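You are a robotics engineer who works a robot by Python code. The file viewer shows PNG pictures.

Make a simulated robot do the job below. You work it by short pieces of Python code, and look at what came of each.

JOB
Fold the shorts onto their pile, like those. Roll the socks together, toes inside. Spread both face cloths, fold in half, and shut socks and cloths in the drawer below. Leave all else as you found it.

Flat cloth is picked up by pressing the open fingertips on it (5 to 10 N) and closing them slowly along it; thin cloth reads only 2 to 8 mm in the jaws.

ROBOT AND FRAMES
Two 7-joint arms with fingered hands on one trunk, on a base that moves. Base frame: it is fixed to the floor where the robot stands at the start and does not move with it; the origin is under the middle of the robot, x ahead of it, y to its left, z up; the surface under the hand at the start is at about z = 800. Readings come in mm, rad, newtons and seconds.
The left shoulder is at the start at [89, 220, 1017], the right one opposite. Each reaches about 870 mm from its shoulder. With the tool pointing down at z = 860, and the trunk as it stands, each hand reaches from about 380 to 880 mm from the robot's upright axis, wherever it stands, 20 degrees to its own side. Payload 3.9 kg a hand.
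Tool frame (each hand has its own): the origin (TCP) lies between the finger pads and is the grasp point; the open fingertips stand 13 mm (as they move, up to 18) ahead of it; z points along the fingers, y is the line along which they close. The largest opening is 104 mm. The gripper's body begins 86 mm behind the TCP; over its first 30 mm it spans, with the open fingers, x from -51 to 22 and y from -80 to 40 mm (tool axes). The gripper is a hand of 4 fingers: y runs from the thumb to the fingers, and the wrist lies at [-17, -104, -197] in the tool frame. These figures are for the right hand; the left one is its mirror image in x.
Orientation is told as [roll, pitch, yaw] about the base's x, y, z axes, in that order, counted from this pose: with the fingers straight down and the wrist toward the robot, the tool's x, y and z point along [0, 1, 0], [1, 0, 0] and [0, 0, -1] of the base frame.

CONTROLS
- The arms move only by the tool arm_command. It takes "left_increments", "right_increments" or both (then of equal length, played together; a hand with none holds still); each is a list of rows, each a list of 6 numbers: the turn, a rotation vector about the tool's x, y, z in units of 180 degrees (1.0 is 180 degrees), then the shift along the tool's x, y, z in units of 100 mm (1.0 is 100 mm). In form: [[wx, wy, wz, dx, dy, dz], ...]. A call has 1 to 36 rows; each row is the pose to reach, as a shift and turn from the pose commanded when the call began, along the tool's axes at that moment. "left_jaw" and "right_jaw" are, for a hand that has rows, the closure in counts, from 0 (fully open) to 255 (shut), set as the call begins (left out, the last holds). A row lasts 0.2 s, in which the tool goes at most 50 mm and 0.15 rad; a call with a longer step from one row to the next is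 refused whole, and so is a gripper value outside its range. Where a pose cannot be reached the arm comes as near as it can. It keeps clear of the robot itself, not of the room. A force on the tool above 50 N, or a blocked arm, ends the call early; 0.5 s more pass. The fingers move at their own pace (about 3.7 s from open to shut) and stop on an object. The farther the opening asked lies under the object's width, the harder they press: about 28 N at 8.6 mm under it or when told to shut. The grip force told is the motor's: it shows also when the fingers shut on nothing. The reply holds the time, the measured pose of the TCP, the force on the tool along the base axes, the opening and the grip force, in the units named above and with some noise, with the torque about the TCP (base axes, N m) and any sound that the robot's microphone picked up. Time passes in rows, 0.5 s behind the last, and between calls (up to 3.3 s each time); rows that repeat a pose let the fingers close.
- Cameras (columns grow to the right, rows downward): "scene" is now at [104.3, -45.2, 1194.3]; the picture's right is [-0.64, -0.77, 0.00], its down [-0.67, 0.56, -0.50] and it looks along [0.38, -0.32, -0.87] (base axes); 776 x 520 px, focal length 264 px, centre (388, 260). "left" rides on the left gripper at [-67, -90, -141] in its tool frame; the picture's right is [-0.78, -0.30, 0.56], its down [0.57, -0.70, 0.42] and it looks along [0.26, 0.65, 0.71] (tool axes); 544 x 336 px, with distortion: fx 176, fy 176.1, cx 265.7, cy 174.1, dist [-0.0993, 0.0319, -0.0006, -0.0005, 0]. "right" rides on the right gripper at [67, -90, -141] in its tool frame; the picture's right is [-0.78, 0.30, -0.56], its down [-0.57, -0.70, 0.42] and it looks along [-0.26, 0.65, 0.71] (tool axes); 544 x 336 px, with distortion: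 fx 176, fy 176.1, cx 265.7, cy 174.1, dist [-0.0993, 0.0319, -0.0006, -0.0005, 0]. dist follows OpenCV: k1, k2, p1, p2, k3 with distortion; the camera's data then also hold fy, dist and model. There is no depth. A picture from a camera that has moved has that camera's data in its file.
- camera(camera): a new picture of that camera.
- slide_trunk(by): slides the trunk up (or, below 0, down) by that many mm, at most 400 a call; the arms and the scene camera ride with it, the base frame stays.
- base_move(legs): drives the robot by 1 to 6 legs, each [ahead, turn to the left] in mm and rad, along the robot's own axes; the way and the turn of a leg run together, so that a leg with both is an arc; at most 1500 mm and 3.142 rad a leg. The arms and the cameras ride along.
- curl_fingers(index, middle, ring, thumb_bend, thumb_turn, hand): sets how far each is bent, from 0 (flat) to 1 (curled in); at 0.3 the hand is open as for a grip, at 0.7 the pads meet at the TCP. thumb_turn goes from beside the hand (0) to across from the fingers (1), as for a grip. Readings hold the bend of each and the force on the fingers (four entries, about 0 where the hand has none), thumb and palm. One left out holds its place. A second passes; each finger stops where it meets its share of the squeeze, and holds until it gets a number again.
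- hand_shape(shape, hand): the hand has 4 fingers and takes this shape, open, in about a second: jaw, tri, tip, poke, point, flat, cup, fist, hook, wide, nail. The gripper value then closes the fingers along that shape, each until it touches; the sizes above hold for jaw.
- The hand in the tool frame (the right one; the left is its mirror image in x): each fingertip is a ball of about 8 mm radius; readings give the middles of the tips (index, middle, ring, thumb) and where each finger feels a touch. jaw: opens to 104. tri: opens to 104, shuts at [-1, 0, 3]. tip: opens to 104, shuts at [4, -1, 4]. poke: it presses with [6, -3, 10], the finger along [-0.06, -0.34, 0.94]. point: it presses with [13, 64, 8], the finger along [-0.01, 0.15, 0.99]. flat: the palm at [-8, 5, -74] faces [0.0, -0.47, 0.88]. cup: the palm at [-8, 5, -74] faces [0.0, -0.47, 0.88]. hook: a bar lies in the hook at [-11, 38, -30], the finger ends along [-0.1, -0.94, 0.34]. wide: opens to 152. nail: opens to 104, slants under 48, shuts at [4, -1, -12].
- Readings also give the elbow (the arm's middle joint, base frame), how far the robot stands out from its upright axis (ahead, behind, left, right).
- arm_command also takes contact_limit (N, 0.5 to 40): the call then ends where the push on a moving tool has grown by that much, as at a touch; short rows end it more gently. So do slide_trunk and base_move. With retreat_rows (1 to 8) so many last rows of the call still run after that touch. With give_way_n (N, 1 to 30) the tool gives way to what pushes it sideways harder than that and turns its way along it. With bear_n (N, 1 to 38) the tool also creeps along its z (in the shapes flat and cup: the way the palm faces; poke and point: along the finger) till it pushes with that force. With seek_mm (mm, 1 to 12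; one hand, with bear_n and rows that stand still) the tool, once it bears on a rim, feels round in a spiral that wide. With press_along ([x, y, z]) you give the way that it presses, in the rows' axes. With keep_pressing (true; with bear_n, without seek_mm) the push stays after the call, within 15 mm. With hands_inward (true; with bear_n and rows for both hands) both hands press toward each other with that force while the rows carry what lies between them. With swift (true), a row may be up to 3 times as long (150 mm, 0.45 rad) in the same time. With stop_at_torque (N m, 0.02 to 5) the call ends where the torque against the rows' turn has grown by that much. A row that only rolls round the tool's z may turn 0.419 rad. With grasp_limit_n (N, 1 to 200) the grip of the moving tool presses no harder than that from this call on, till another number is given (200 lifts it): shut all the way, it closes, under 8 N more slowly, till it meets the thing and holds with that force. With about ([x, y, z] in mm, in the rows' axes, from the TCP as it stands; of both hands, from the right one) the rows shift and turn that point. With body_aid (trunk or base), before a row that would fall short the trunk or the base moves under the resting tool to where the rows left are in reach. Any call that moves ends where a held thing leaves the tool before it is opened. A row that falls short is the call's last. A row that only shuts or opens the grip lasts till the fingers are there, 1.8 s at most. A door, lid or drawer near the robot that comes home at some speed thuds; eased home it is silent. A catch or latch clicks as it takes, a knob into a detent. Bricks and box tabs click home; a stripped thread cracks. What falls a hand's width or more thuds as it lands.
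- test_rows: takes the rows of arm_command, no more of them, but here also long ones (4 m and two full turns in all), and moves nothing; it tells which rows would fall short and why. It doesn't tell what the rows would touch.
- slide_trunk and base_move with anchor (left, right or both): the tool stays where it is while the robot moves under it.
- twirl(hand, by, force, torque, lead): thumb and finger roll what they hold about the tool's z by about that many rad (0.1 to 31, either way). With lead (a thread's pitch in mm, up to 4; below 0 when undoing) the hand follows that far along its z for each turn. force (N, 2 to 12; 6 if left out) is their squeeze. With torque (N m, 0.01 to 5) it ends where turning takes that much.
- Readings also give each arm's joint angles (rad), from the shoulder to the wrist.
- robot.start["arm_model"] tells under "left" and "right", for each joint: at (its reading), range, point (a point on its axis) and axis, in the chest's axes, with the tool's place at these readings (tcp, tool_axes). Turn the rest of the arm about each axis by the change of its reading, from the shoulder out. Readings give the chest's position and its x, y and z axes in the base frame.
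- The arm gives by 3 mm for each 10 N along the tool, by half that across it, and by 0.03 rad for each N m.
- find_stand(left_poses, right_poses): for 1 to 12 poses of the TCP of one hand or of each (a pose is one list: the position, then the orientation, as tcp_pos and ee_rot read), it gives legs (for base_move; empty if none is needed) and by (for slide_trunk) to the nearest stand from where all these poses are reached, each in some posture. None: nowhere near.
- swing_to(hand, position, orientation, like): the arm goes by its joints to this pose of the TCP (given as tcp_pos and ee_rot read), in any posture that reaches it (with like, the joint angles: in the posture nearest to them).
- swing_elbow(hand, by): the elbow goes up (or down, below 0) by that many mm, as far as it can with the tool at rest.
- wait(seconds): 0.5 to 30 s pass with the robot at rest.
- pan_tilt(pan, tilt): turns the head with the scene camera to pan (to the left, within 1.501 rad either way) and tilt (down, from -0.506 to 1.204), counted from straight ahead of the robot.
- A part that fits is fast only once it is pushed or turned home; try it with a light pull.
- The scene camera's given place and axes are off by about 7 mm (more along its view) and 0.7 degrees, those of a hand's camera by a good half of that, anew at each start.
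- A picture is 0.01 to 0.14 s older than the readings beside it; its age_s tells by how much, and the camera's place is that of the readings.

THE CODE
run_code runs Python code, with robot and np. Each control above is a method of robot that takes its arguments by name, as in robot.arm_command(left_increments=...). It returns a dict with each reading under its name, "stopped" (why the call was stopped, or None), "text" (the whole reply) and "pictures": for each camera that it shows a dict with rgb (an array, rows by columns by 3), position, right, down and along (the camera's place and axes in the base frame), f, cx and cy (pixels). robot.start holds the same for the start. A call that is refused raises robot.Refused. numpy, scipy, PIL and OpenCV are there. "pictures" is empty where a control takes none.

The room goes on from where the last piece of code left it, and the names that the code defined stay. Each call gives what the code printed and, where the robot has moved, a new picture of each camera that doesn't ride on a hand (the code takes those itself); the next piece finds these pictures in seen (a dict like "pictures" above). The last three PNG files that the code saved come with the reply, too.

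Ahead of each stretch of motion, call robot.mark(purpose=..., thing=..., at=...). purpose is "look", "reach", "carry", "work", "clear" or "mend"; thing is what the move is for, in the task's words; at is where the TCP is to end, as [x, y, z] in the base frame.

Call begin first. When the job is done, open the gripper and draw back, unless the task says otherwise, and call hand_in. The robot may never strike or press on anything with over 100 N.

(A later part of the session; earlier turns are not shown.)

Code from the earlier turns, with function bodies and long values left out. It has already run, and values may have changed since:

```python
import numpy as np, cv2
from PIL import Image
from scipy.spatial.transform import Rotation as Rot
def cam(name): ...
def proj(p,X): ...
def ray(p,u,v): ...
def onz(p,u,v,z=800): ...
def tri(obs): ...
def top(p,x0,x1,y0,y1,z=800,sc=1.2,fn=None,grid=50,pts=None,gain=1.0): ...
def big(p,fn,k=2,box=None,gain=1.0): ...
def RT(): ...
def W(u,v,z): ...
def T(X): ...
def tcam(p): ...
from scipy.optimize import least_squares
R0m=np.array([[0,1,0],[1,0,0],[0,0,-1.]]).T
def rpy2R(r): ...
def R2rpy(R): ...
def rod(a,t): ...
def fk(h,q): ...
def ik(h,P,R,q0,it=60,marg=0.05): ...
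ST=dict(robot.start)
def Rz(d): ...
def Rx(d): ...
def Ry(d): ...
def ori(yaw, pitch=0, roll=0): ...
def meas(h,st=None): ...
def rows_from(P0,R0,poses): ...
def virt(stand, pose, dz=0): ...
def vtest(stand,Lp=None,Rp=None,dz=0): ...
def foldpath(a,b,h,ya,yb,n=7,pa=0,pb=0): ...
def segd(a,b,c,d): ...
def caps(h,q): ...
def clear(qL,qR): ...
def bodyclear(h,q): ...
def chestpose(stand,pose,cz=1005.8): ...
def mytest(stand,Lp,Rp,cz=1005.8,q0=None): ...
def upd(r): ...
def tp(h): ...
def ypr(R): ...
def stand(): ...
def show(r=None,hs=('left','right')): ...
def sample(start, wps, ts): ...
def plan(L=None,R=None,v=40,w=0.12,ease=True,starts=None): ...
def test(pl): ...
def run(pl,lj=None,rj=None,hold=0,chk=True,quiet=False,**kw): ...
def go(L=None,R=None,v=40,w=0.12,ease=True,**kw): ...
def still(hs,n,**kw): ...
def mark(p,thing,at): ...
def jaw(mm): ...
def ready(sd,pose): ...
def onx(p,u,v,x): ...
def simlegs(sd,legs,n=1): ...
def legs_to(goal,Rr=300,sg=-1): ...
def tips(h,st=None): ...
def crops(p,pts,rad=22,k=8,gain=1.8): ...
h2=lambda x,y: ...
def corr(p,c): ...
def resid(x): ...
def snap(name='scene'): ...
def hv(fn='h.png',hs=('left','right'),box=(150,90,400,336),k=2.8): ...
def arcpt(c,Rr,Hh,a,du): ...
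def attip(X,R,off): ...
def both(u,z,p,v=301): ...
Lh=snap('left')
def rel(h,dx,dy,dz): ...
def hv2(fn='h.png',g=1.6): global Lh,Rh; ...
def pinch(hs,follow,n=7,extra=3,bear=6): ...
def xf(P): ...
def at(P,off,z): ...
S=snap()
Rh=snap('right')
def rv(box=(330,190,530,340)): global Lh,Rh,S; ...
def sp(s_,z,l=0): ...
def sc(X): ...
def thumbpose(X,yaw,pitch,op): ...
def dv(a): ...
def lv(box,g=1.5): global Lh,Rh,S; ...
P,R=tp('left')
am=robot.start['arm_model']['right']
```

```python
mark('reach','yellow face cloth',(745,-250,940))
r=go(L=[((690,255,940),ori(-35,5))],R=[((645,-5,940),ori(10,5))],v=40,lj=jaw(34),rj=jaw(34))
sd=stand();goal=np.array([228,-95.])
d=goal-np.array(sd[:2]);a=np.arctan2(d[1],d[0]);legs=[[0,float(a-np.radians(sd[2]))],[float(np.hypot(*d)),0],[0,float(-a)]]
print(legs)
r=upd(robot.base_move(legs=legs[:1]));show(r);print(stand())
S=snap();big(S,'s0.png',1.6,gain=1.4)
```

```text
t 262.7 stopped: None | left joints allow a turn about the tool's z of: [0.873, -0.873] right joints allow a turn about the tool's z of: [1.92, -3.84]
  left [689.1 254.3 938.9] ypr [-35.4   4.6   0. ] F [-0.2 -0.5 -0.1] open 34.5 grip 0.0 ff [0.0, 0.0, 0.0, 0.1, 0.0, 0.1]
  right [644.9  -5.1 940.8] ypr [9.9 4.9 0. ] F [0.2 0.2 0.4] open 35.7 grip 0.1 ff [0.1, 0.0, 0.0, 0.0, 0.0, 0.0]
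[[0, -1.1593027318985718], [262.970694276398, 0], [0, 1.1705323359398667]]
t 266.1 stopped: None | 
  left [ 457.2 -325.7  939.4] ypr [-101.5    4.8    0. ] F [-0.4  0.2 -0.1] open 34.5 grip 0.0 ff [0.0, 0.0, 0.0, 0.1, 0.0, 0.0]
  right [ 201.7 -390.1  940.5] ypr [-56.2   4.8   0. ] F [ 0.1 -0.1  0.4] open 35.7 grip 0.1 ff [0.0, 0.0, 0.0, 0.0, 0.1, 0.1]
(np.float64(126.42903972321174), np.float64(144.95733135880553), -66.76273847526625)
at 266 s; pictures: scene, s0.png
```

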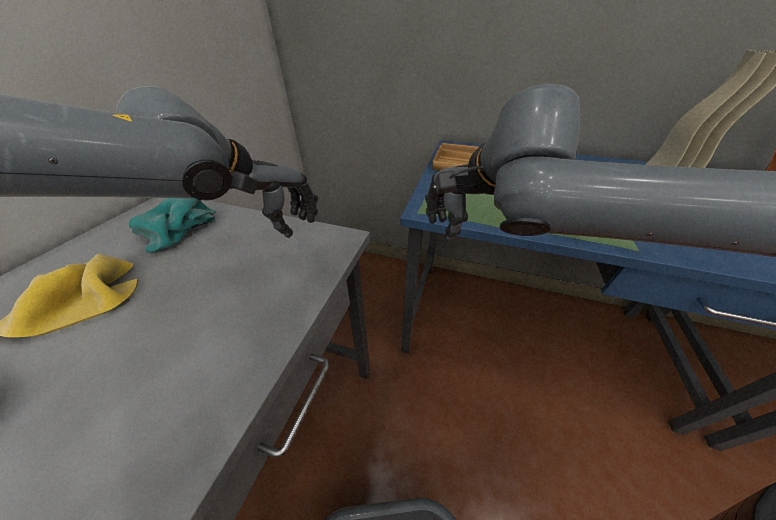

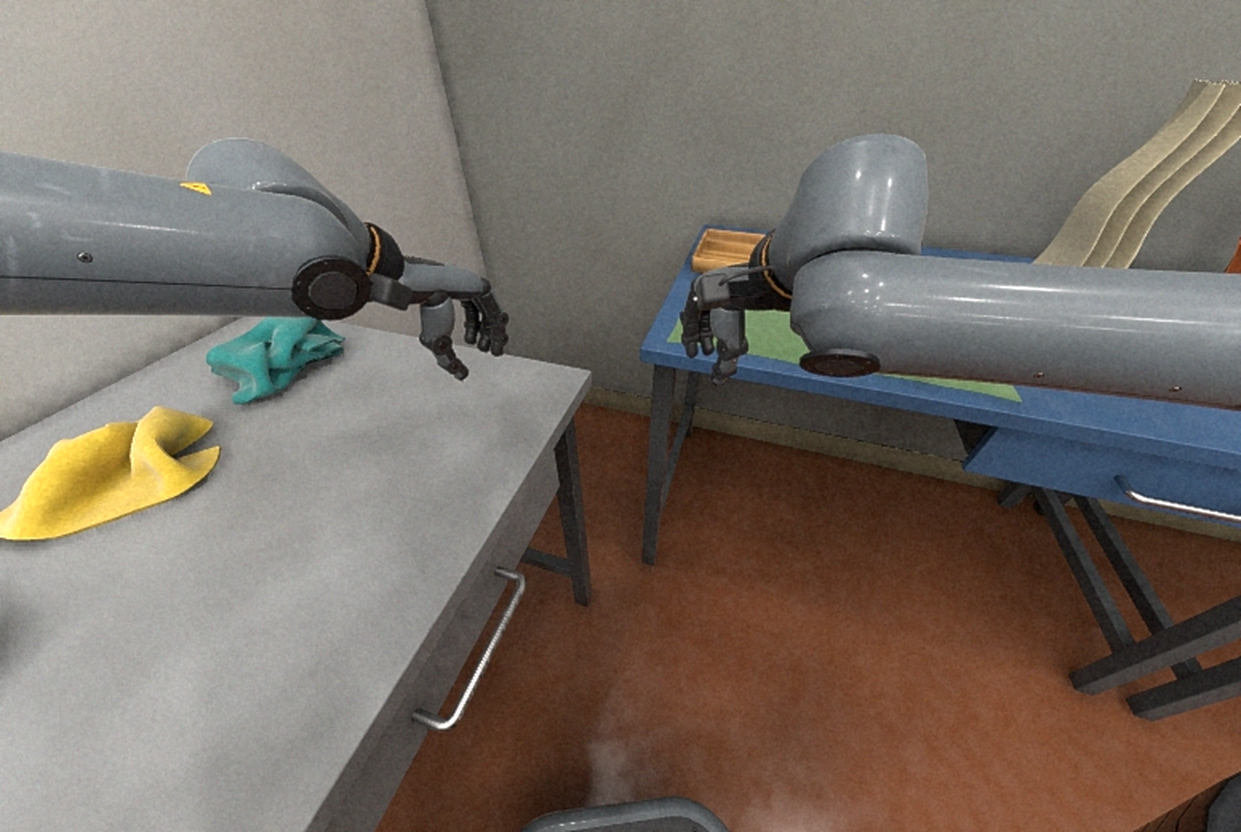

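```python
S_b=S;Lh_b=snap('left')
sd=stand();hd=np.radians(sd[2]);dist=(-95-sd[1])/np.sin(hd)
r=upd(robot.base_move(legs=[[float(dist),0],[0,float(-hd)]]));show(r);print(stand())
S=snap();Lh=snap('left');Rh=snap('right')
big(Lh,'l.png',2.4,gain=1.3);big(Rh,'r.png',2.4,gain=1.3);big(S,'s0.png',4,box=(240,170,560,320),gain=1.4)
```

```text
t 271.1 stopped: None | 
  left [789.7  25.5 939.6] ypr [-35.    4.8   0.1] F [-0.5  0.  -0.2] open 34.5 grip 0.1 ff [0.1, 0.0, 0.0, 0.1, 0.0, 0.0]
  right [ 747.6 -234.4  940.6] ypr [10.5  4.8  0. ] F [ 0.  -0.1  0.2] open 35.7 grip 0.1 ff [0.0, 0.0, 0.0, 0.0, 0.0, 0.0]
(np.float64(230.65542245459366), np.float64(-89.25691061364903), 0.044140436987733594)
at 271 s; pictures: scene, l.png, r.png, s0.png
```

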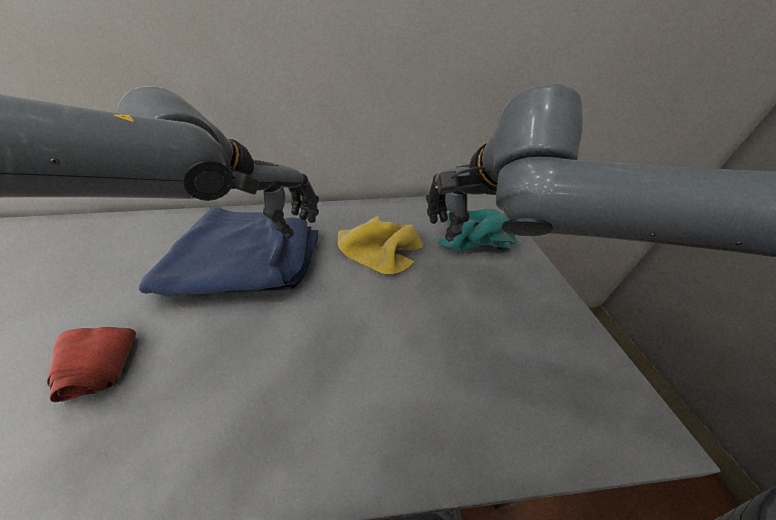

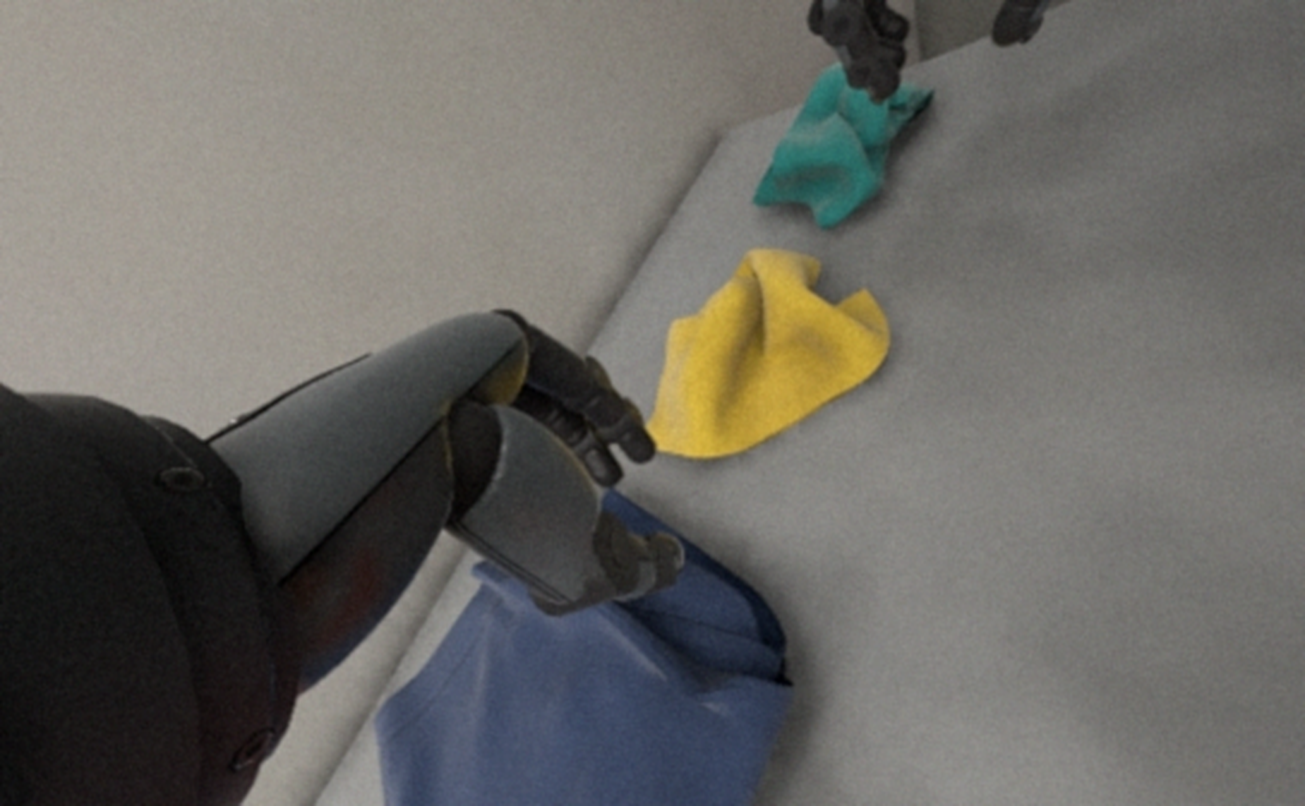

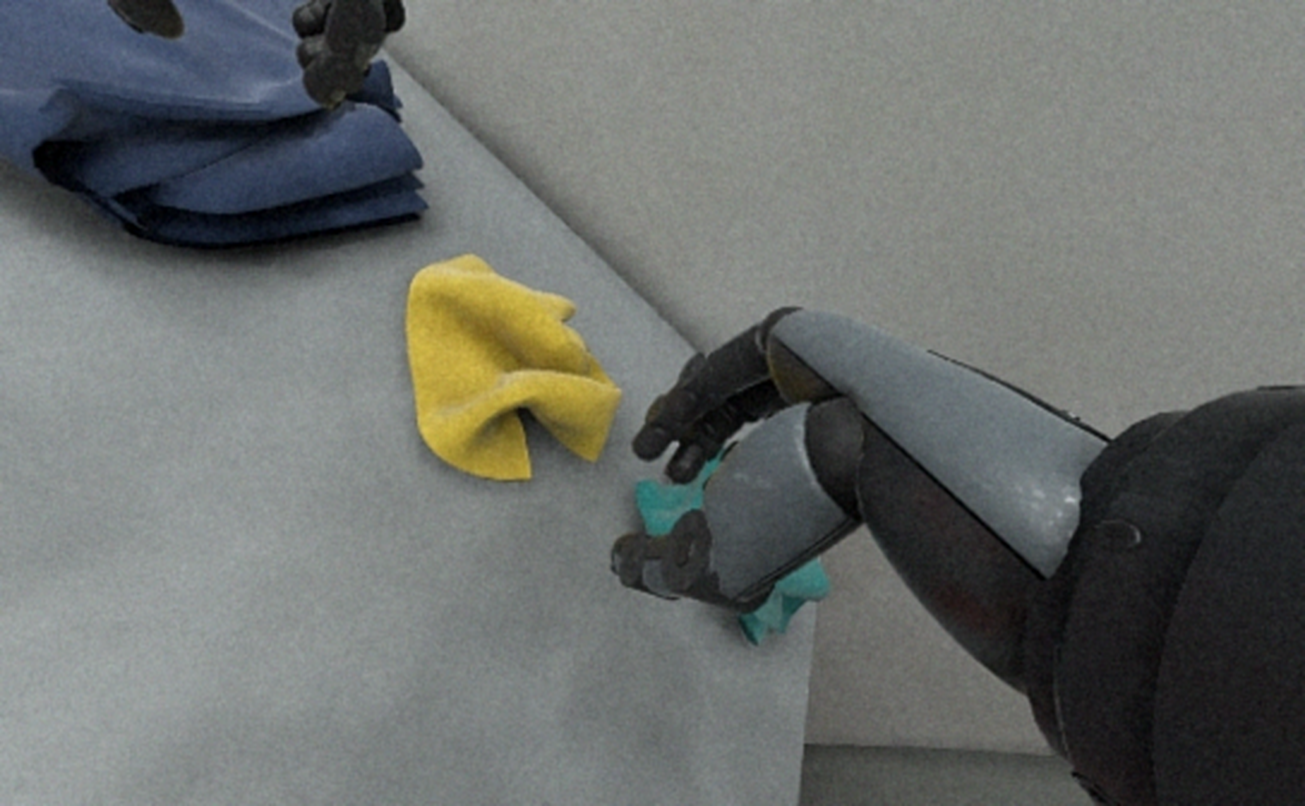

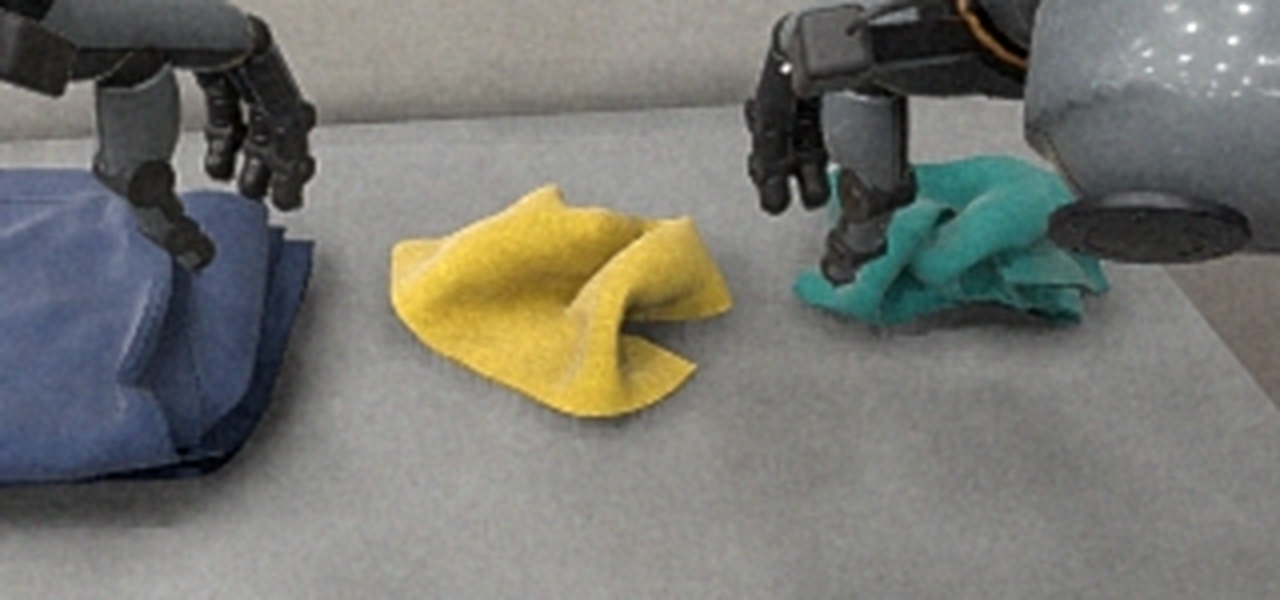

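```python
def snapn(name,n=6):
    ps=[snap(name) for i in range(n)];p=dict(ps[0]);p['rgb']=np.mean([q['rgb'].astype(float) for q in ps],0).round().astype(np.uint8);return p
def crop(p,b,k,g=1.3,sharp=0.0):
    im=cv2.resize(p['rgb'][b[1]:b[3],b[0]:b[2]].astype(np.float32),None,fx=k,fy=k,interpolation=cv2.INTER_CUBIC)
    if sharp: im=im+sharp*(im-cv2.GaussianBlur(im,(0,0),k*1.2))
    return np.clip(im*g,0,255).astype(np.uint8)
def sv(im,fn): Image.fromarray(im).save(fn)
def cp(b,k,x,y): return (b[0]+(x+.5)/k-.5,b[1]+(y+.5)/k-.5)
S=snapn('scene');Lh=snapn('left');Rh=snapn('right')
bS=(330,205,435,285);bL=(260,90,385,205);bR=(160,95,270,210)
sv(crop(S,bS,10,1.3,0.8),'s0.png');sv(crop(Lh,bL,8,1.3,0.8),'l.png');sv(crop(Rh,bR,8,1.3,0.8),'r.png');print(ST['time'])
```

```text
271.1
at 271 s; pictures: s0.png, l.png, r.png
```

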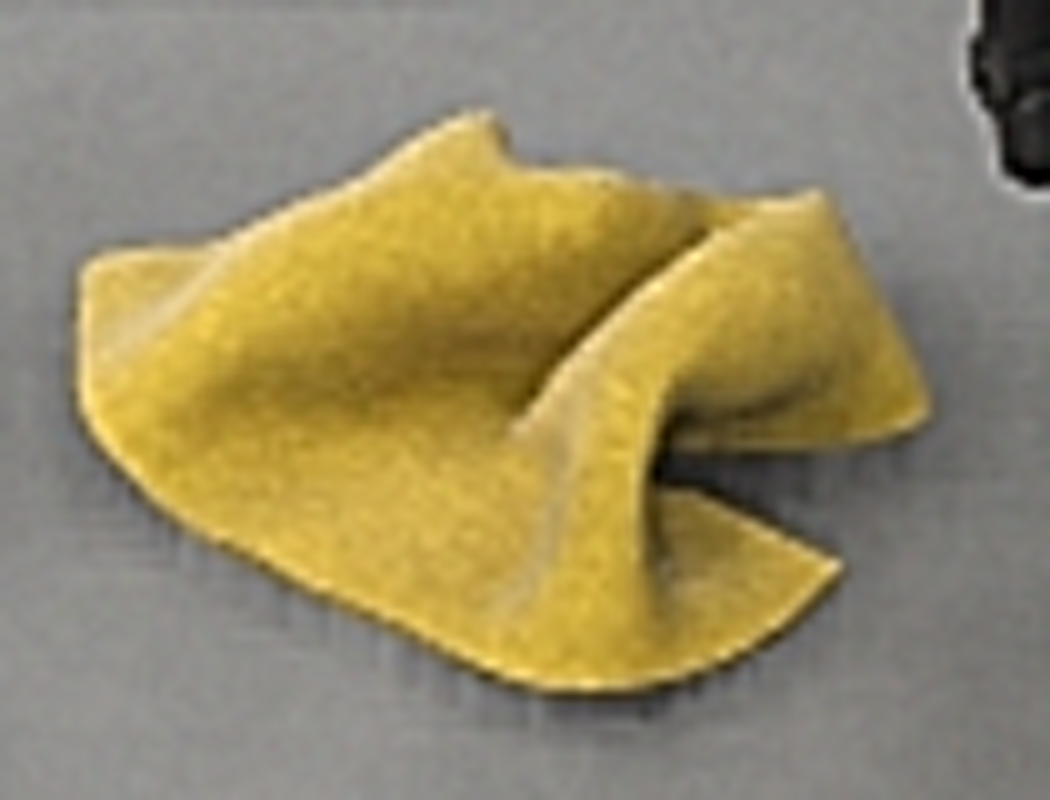

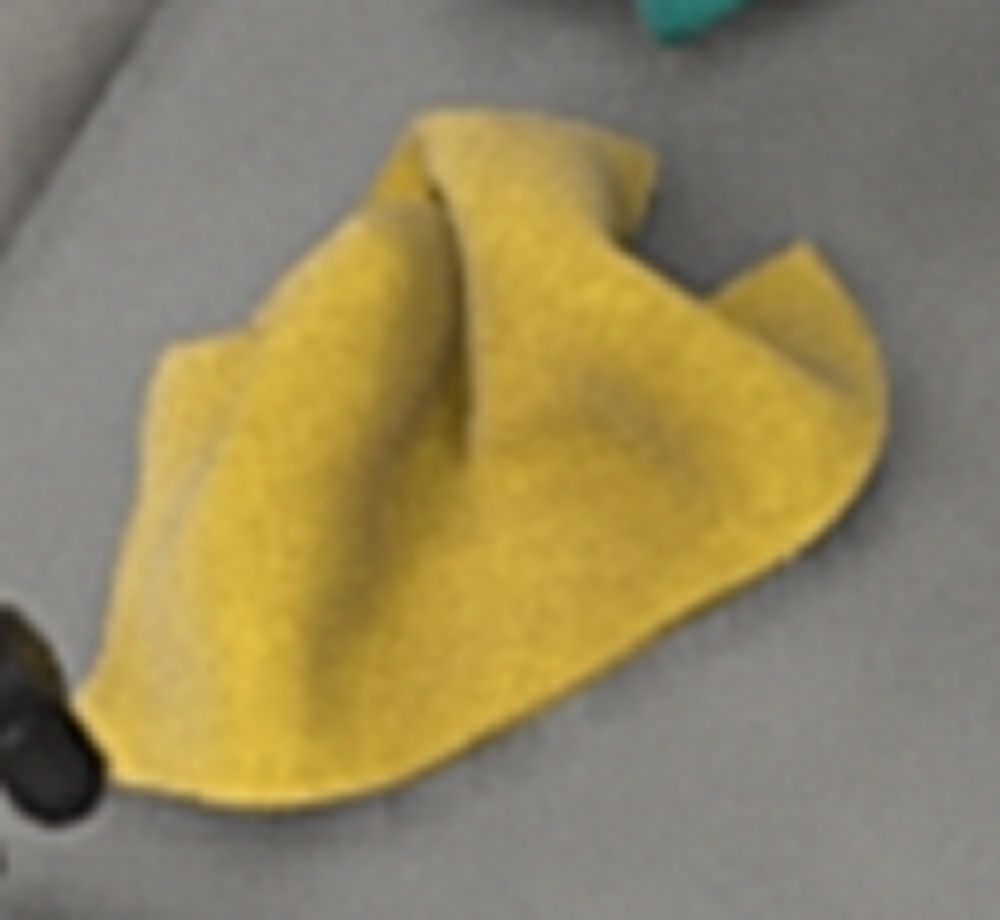

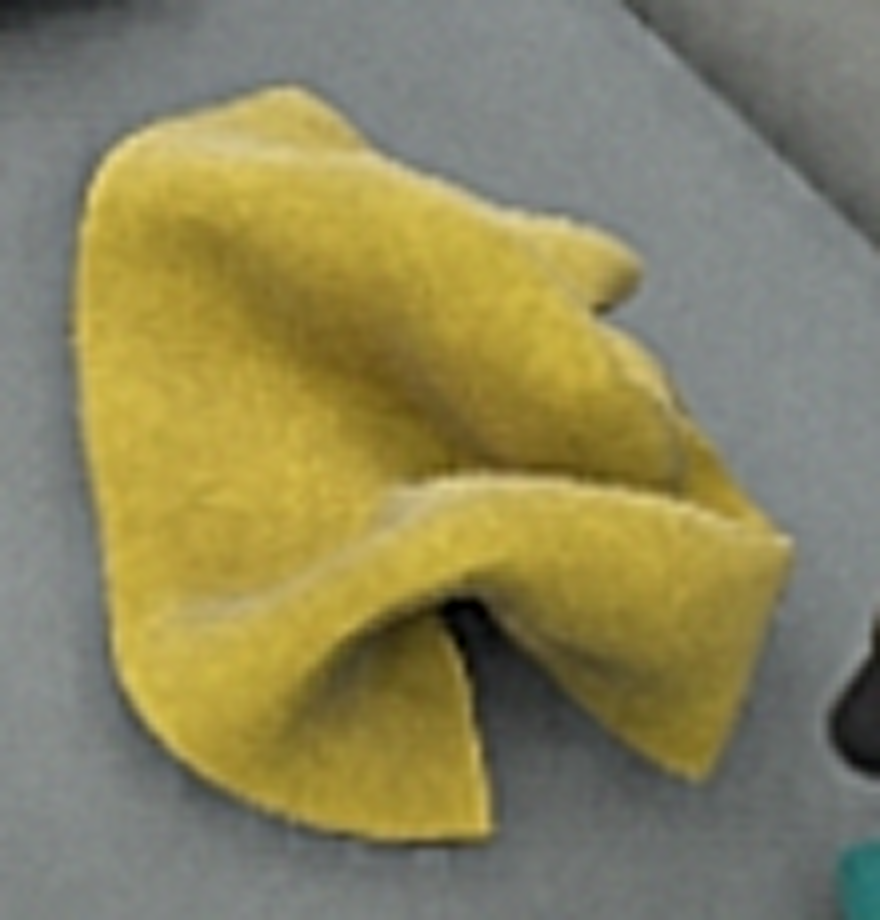

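```python
A_=tri([(S,*cp(bS,10,85,260)),(Rh,*cp(bR,8,290,88)),(Lh,*cp(bL,8,72,705))]);print('A',A_)
B_=tri([(S,*cp(bS,10,843,566)),(Rh,*cp(bR,8,494,836)),(Lh,*cp(bL,8,805,242))]);print('B',B_)
C_=tri([(S,*cp(bS,10,930,415)),(Rh,*cp(bR,8,705,780)),(Lh,*cp(bL,8,657,152))]);print('C',C_)
print('pk',tri([(S,*cp(bS,10,822,190)),(Rh,*cp(bR,8,793,540)),(Lh,*cp(bL,8,420,118))]))
print('pk2',tri([(S,*cp(bS,10,490,112)),(Rh,*cp(bR,8,640,268)),(Lh,*cp(bL,8,160,352))]))
hem=[onz(S,*cp(bS,10,x,y),804) for x,y in [(85,260),(80,330),(82,410),(150,500),(300,575),(420,635),(520,688),(620,692),(720,665),(790,615),(843,566)]]
print(np.round(hem),np.sum(np.linalg.norm(np.diff(hem,axis=0),axis=1)))
ims=[top(p,740,1060,-290,30,z=804,sc=1.6,gain=1.3) for p in (Lh,S,Rh)];sv(np.hstack(ims),'t.png')
```

```text
A (array([918.7, -32.6, 826.1]), [1.6866045032847508, 4.605836930044512, 5.398996289562323])
B (array([ 804.7, -200.9,  809.9]), [2.2390050661550323, 3.186920464903054, 2.7837094681516312])
C (array([ 854.2, -230.4,  810.5]), [2.728593383372039, 2.933777854385893, 1.5443014284803667])
pk (array([ 897.1, -207.6,  848.2]), [4.297077210992871, 4.16013631710252, 2.22258225312355])
pk2 (array([ 940.4, -130.5,  845.8]), [4.36995965698269, 5.21222882814684, 3.235025938890842])
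[[ 949.  -27.  804.]
 [ 918.  -27.  804.]
 [ 886.  -29.  804.]
 [ 850.  -46.  804.]
 [ 820.  -80.  804.]
 [ 798. -107.  804.]
 [ 779. -127.  804.]
 [ 775. -149.  804.]
 [ 781. -172.  804.]
 [ 796. -190.  804.]
 [ 810. -205.  804.]] 299.88424662680933
at 271 s; pictures: t.png
```

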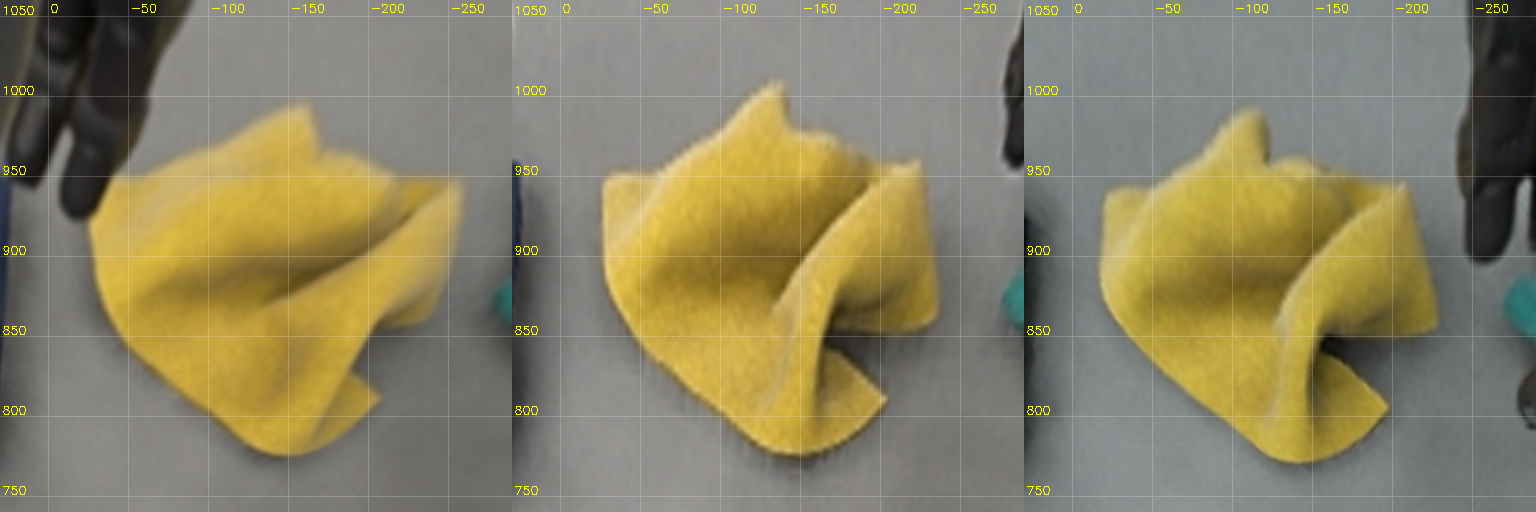

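```python
GL=(np.array([931,-45,819.]),ori(-62));GR=(np.array([807,-195,819.]),ori(88))
up=lambda G,z:(G[0]+[0,0,z],G[1])
mark('reach','yellow face cloth',GL[0])
pl=plan(L=[((890,-20,915),ori(-52)),up(GL,40)],R=[((795,-215,915),ori(65)),up(GR,40)],v=30)
print(test({h:pl[h]+[G] for h,G in (('left',GL),('right',GR))}))
r=run(pl,lj=jaw(25),rj=jaw(26))
S=snapn('scene',3);Lh=snapn('left',3);Rh=snapn('right',3)
def tipdots(p,h,b,k,im,z=803):
    for q in tips(h):
        x,y=proj(p,[q[0],q[1],z]);cv2.circle(im,(int((x-b[0]+.5)*k),int((y-b[1]+.5)*k)),5,(255,0,0),-1)
    return im
bL=(190,90,380,300);bR=(150,90,340,300)
sv(np.hstack([tipdots(Lh,'left',bL,4,crop(Lh,bL,4,1.4)),tipdots(Rh,'right',bR,4,crop(Rh,bR,4,1.4))]),'h.png')
bS=(310,190,470,300);im=crop(S,bS,7,1.4);tipdots(S,'left',bS,7,im);tipdots(S,'right',bS,7,im);sv(im,'s0.png')
```

```text
left hand would fall short: row 5, 6, 7, 8, 9, 10, 11, 12, 13, 14 (row 5: joint 1, 2 at its end (1 is at the shoulder); short by 12.0 mm and 0.035 rad; another posture of the arm reaches the last pose; with body_aid the robot looks for a place from which the rows are in reach)
Traceback (most recent call last):
  File "code100", line 6, in <module>
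    r=run(pl,lj=jaw(25),rj=jaw(26))
  File "code8", line 60, in run
    if 'every row is in reach' not in t: raise RuntimeError(t)
                                         ^^^^^^^^^^^^^^^^^^^^^
RuntimeError: left hand would fall short: row 5, 6, 7, 8, 9, 10, 11, 12, 13 (row 5: joint 1, 2 at its end (1 is at the shoulder); short by 12.0 mm and 0.035 rad; another posture of the arm reaches the last pose; with body_aid the robot looks for a place from which the rows are in reach)
at 271 s; pictures: scene
```

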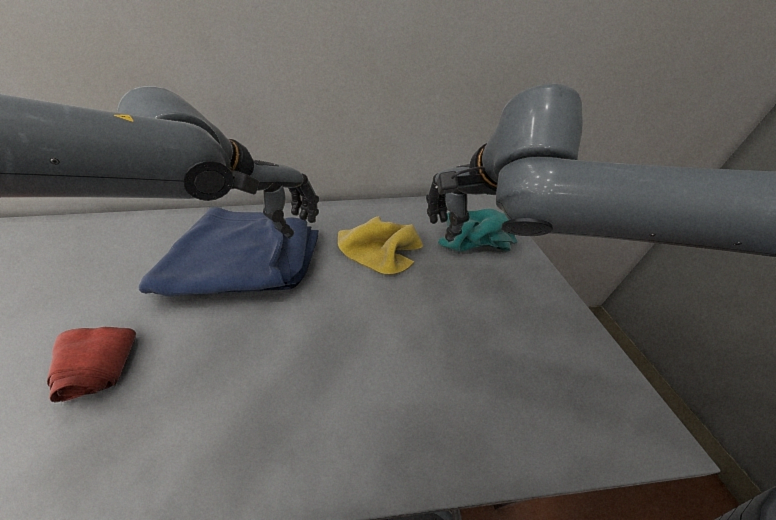

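```python
for k in ST:
    if 'joint' in k or 'elbow' in k: print(k,ST[k])
AM=robot.start['arm_model']
print(np.round(AM['left']['range'],2).tolist())
def fk(h,q):
    m=AM[h];R=np.eye(3);t=np.zeros(3);pts=[]
    for a,p,ax,qi in zip(m['at'],m['point'],m['axis'],q):
        p=np.array(p);ax=np.array(ax)/np.linalg.norm(ax);pts.append(R@p+t)
        Ri=Rot.from_rotvec(ax*(qi-a)).as_matrix();t=t+R@(p-Ri@p);R=R@Ri
    return R@np.array(m['tcp'])+t,R@np.array(m['tool_axes']).T,np.array(pts)
def chest(sd=None,dz=0):
    C=T(np.array(ST['chest position']));Rc=RT().T@np.array(ST['chest axes']).T
    if sd is not None:
        s0=stand();Rd=Rz(sd[2]-s0[2]);C=np.array([sd[0],sd[1],0])+Rd@(C-[s0[0],s0[1],0]);Rc=Rd@Rc
    return C+[0,0,dz],Rc
def fkt(h,q,sd=None,dz=0):
    C,Rc=chest(sd,dz);P,R,pts=fk(h,q);return C+Rc@P,Rc@R,pts@Rc.T+C
jk=[k for k in ST if 'joint' in k and 'left' in k][0];print(jk)
for h in('left','right'):
    q=ST[jk.replace('left',h)];P,R,pts=fkt(h,q);print(P,ypr(R),tp(h)[0],np.round(pts).tolist())
```

```text
left_joint angles [-0.559, 2.555, 0.771, 2.035, 2.058, -0.473, 0.382]
left_elbow [484.1, 130.9, 1223.0]
right_joint angles [1.435, 1.55, -1.143, 2.426, 1.218, -1.168, 1.171]
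right_elbow [221.1, -677.0, 1099.2]
left joints allow a turn about the tool's z of [0.873, -0.873]
right joints allow a turn about the tool's z of [1.92, -3.84]
[[-1.15, 2.97], [-0.4, 2.57], [-2.57, 2.57], [0.03, 2.51], [-2.86, 2.86], [-2.01, 2.01], [-3.0, 3.0]]
left_joint angles
[789.7  25.7 939.5] [-34.9   4.8   0.1] [789.7  25.5 939.6] [[298.0, 63.0, 1007.0], [288.0, 131.0, 1010.0], [317.0, 182.0, 1074.0], [412.0, 286.0, 1222.0], [503.0, 224.0, 1200.0], [700.0, 108.0, 1127.0], [730.0, 87.0, 1086.0]]
[ 747.5 -234.1  941.2] [10.6  4.9  0. ] [ 747.6 -234.4  940.6] [[298.0, -244.0, 1007.0], [318.0, -309.0, 1024.0], [345.0, -389.0, 1045.0], [435.0, -564.0, 1099.0], [502.0, -473.0, 1102.0], [632.0, -273.0, 1128.0], [668.0, -266.0, 1087.0]]
at 271 s; pictures: none, as the robot has not moved
```

```python
def ik(h,G,q0,sd=None,dz=0,wq=0.3,ez=None):
    rg=np.array(AM[h]['range']);q0=np.clip(np.array(q0,float),rg[:,0]+1e-3,rg[:,1]-1e-3)
    def f(q):
        P,R,pts=fkt(h,q,sd,dz);e=[P-G[0],Rot.from_matrix(R.T@G[1]).as_rotvec()*300,(q-q0)*wq]
        if ez is not None: e.append([(pts[3][2]-ez)*0.2])
        return np.concatenate(e)
    s=least_squares(f,q0,bounds=(rg[:,0],rg[:,1]));P,R,pts=fkt(h,s.x,sd,dz)
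    return s.x,float(np.linalg.norm(s.fun[:6])),pts,float(np.min(np.minimum(s.x-rg[:,0],rg[:,1]-s.x)))
q=np.array(ST['left_joint angles']);G=tp('left')
for ez in (1220,1180,1140,1100,1060,1020,980):
    q,e,pts,m=ik('left',G,q,ez=ez);q2,e2,pts2,m2=ik('left',GL,q)
    print(ez,q.round(2),round(e,1),pts[3].round(),round(m,2),'|',q2.round(2),round(e2,1),pts2[3].round(),round(m2,2))
pl=plan(L=[((890,-20,915),ori(-52)),up(GL,40),GL],v=30)
for alt in ([((850,-10,900),ori(-62)),up(GL,40),GL],[((850,10,880),ori(-40,10)),up(GL,40),GL],[((880,-20,915),ori(-45,10)),((931,-45,859),ori(-50)),((931,-45,819),ori(-50))]):
    print(test(plan(L=alt,v=30))[:200])
```

```text
1220 [-0.6  2.5  0.8  2.   2.  -0.5  0.4] 0.0 [ 412.  288. 1220.] 0.02 | [-1.1  2.6  1.2  1.8  2.1 -0.4 -0.3] 137.0 [ 473.  302. 1149.] 0.0
1180 [-0.9  2.4  1.1  2.   1.8 -0.6  0.5] 0.0 [ 425.  322. 1180.] 0.14 | [-1.1  2.6  1.2  1.8  2.1 -0.4 -0.3] 137.0 [ 473.  302. 1149.] 0.0
1140 [-1.1  2.4  1.4  2.   1.7 -0.7  0.5] 0.1 [ 434.  338. 1149.] 0.0 | [-1.1  2.6  1.2  1.8  2.1 -0.4 -0.3] 137.0 [ 473.  302. 1149.] 0.0
1100 [-1.1  2.4  1.4  2.   1.7 -0.7  0.5] 0.4 [ 433.  338. 1149.] 0.0 | [-1.1  2.6  1.2  1.8  2.1 -0.4 -0.3] 137.0 [ 473.  302. 1149.] 0.0
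1060 [-1.1  2.4  1.4  2.   1.7 -0.7  0.5] 0.7 [ 433.  338. 1149.] 0.0 | [-1.1  2.6  1.2  1.8  2.1 -0.4 -0.3] 137.0 [ 473.  302. 1149.] 0.0
1020 [-1.1  2.4  1.4  2.   1.7 -0.7  0.5] 1.1 [ 433.  339. 1149.] 0.0 | [-1.1  2.6  1.2  1.8  2.1 -0.4 -0.3] 137.0 [ 473.  302. 1149.] 0.0
980 [-1.1  2.4  1.4  2.   1.7 -0.7  0.5] 1.4 [ 432.  339. 1148.] 0.0 | [-1.1  2.6  1.2  1.8  2.1 -0.4 -0.3] 137.0 [ 473.  302. 1149.] 0.0
left hand would fall short: row 4, 5, 6, 7, 8, 9, 10, 11 (row 4: joint 1, 2 at its end (1 is at the shoulder); short by 15.0 mm and 0.087 rad; another posture of the arm reaches the last pose; with bo
left hand would fall short: row 4, 5, 6, 7, 8, 9, 10 (row 4: joint 1, 2 at its end (1 is at the shoulder); short by 5.0 mm and 0.0 rad; another posture of the arm reaches the last pose; with body_aid 
left hand would fall short: row 3, 4, 5, 6, 7, 8, 9 (row 3: joint 1, 2 at its end (1 is at the shoulder); short by 9.0 mm and 0.017 rad; another posture of the arm reaches the last pose; with body_aid
at 271 s; pictures: scene
```

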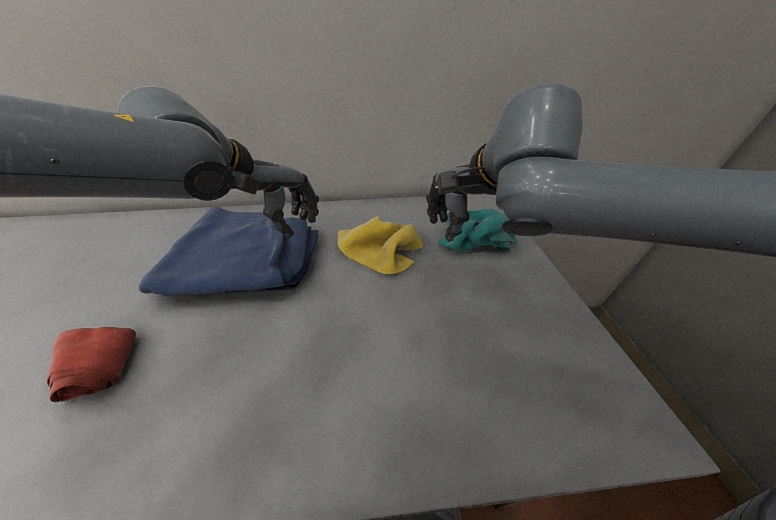

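```python
q0=np.array(ST['left_joint angles'])
Gp=(np.array([870,-10,950.]),ori(-55,3))
rng=np.random.default_rng(0);sols=[]
rg=np.array(AM['left']['range'])
for i in range(40):
    q,e,pts,m=ik('left',Gp,rng.uniform(rg[:,0],rg[:,1]),wq=0.01)
    if e<0.5 and q[1]<1.9:
        q2,e2,pts2,m2=ik('left',GL,q)
        pa=np.array([fkt('left',q0+(q-q0)*t)[0] for t in np.linspace(0,1,21)])
        sols.append((np.abs(q-q0).max(),q,pts[3],m,e2,m2,pa))
for s in sorted(sols,key=lambda s:s[0])[:14]: print(round(s[0],2),s[1].round(2).tolist(),s[2].round(),round(s[3],2),'GL',round(s[4],1),round(s[5],2),'path',s[6].min(0).round(),s[6].max(0).round())
print(ST['left_ee_rot'],ST['left_tcp_pos'])
```

```text
1.84 [1.09, 0.71, -0.46, 1.64, 1.31, -1.49, -0.06] [569. 257. 952.] 0.51 GL 0.0 0.7 path [790. -10. 940.] [ 881.  318. 1059.]
1.86 [1.3, 0.98, -0.83, 1.66, 1.6, -1.21, -0.02] [ 554.  298. 1027.] 0.79 GL 0.0 0.89 path [790. -10. 940.] [ 879.  294. 1053.]
1.87 [1.08, 0.69, -0.43, 1.64, 1.29, -1.52, -0.06] [570. 253. 947.] 0.49 GL 0.0 0.68 path [790. -10. 940.] [ 881.  320. 1060.]
1.92 [1.06, 0.63, -0.38, 1.63, 1.23, -1.57, -0.08] [572. 241. 936.] 0.44 GL 0.0 0.65 path [790. -10. 940.] [ 882.  326. 1062.]
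2.04 [1.03, 0.52, -0.27, 1.62, 1.12, -1.66, -0.12] [575. 216. 917.] 0.35 GL 0.0 0.58 path [790. -10. 935.] [ 883.  340. 1067.]
2.06 [1.5, 1.09, -1.11, 1.66, 1.78, -1.05, -0.05] [ 543.  305. 1077.] 0.85 GL 0.0 1.01 path [790. -10. 940.] [ 879.  288. 1053.]
2.17 [1.61, 1.12, -1.25, 1.66, 1.87, -0.98, -0.07] [ 537.  303. 1100.] 0.85 GL 0.0 1.01 path [790. -10. 940.] [ 879.  286. 1052.]
2.28 [1.02, 0.27, -0.07, 1.59, 0.86, -1.83, -0.24] [578. 157. 892.] 0.18 GL 0.0 0.47 path [790. -10. 926.] [ 888.  373. 1084.]
2.79 [1.86, 1.1, -1.79, 1.33, -0.73, 0.85, 2.53] [ 533.  286. 1142.] 0.48 GL 0.0 0.79 path [790. -13. 940.] [ 908.  315. 1211.]
2.79 [1.86, 1.1, -1.78, 1.33, -0.73, 0.86, 2.53] [ 533.  286. 1141.] 0.47 GL 0.0 0.78 path [790. -13. 940.] [ 908.  314. 1212.]
2.96 [2.24, -0.4, 2.29, 1.64, 2.0, 1.61, 1.44] [ 512.  -78. 1113.] 0.0 GL 0.0 0.1 path [101. -10. 831.] [ 894.  754. 1597.]
2.96 [2.24, -0.4, 2.29, 1.64, 2.0, 1.61, 1.44] [ 512.  -78. 1113.] 0.0 GL 0.0 0.1 path [101. -10. 831.] [ 894.  754. 1597.]
2.97 [2.41, -0.24, 2.57, 1.65, 1.81, 1.42, 1.38] [ 501.  -60. 1167.] 0.0 GL 0.0 0.0 path [  9. -22. 783.] [ 891.  736. 1600.]
3.11 [2.17, -0.4, 2.04, 1.29, -1.05, -1.63, -1.32] [ 520.  -73. 1105.] 0.0 GL 0.0 0.11 path [406. -10. 898.] [ 926.  780. 1524.]
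[0.002, -0.084, -0.952] [752.6, -240.7, 939.6]
at 271 s; pictures: none, as the robot has not moved
```

```python
def rpy(R): return [float(x) for x in Rot.from_matrix(RT()@R@R0m.T).as_euler('xyz')]
print(rpy(tp('left')[1]))
mark('reach','yellow face cloth',GL[0])
try:
    r=upd(robot.swing_to(hand='left',position=[float(x) for x in W(*Gp[0])],orientation=rpy(Gp[1]),like=[1.5,1.09,-1.11,1.66,1.78,-1.05,-0.05]));show(r);print(ST['left_joint angles'])
except robot.Refused as e: print('REF',e)
```

```text
[0.0020000000000000573, -0.08400000000000007, -0.9520000000000002]
t 275.1 stopped: None | 
  left [869.8 -10.2 949.2] ypr [-55.    2.9  -0.1] F [-1.  -0.2  0.1] open 34.5 grip 0.0 ff [0.1, 0.0, 0.1, 0.0, 0.0, 0.1]
  right [ 747.5 -234.7  940.6] ypr [10.4  4.8  0. ] F [0.  0.  0.5] open 35.7 grip 0.0 ff [0.0, 0.0, 0.0, 0.0, 0.0, 0.0]
[1.457, 1.072, -1.056, 1.662, 1.749, -1.08, -0.038]
at 275 s; pictures: scene
```

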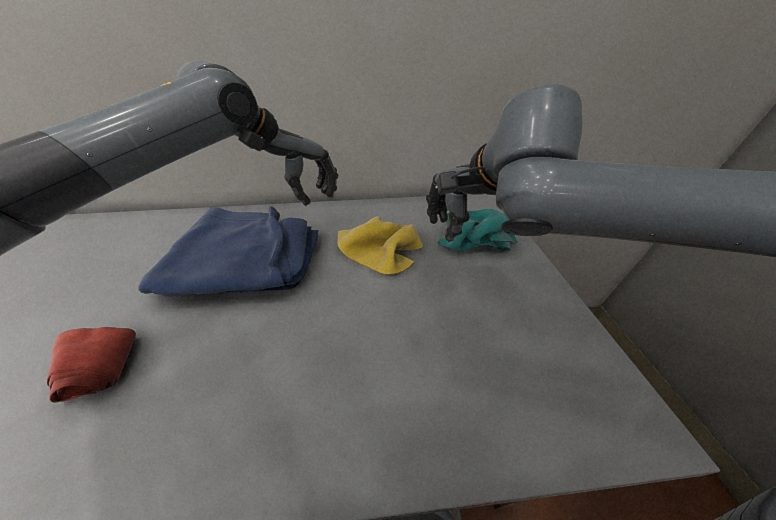

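```python
pl=plan(L=[((905,-30,915),ori(-58)),up(GL,35)],R=[((795,-212,905),ori(65)),up(GR,35)],v=30)
print(test({h:pl[h]+[G] for h,G in (('left',GL),('right',GR))}))
r=run(pl,lj=jaw(25),rj=jaw(26))
def tipdots(p,h,b,k,im,z=803):
    for q in tips(h):
        x,y=proj(p,[q[0],q[1],z]);cv2.circle(im,(int((x-b[0]+.5)*k),int((y-b[1]+.5)*k)),5,(255,0,0),-1)
    return im
def look3(bS=(310,190,470,300),dots=True,z=803,g=1.4,ks=7):
    global S,Lh,Rh,bL,bR
    S=snapn('scene',3);Lh=snapn('left',3);Rh=snapn('right',3)
    bL=(190,90,380,300);bR=(150,90,340,300)
    a,b,c=crop(Lh,bL,4,g),crop(Rh,bR,4,g),crop(S,bS,ks,g)
    if dots: tipdots(Lh,'left',bL,4,a,z);tipdots(Rh,'right',bR,4,b,z);tipdots(S,'left',bS,ks,c,z);tipdots(S,'right',bS,ks,c,z)
    sv(np.hstack([a,b]),'h.png');sv(c,'s0.png')
look3();print(tips('left'),tips('right'))
```

```text
every row is in reach
t 278.6 stopped: None | left joints allow a turn about the tool's z of: [0.524, -2.443] right joints allow a turn about the tool's z of: [3.491, -2.269]
  left [931.9 -45.3 855. ] ypr [-61.7   0.4   0.2] F [-0.4 -0.4  0.1] open 24.1 grip 0.1 ff [0.0, 0.0, 0.0, 0.0, 0.1, 0.0]
  right [ 807.7 -194.7  853.6] ypr [88.1  0.1 -0. ] F [0.3 0.  0.2] open 23.2 grip 0.0 ff [0.0, 0.0, 0.1, 0.0, 0.0, 0.1]
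[[933.4 -66.9 850.7]
 [951.2 -58.  850.3]
 [967.8 -48.2 855.2]
 [921.7 -27.  851.8]] [[ 798.9 -173.3  849.9]
 [ 819.2 -174.   849.8]
 [ 839.5 -175.1  853.8]
 [ 806.4 -216.3  850.3]]
at 279 s; pictures: scene, h.png, s0.png
```

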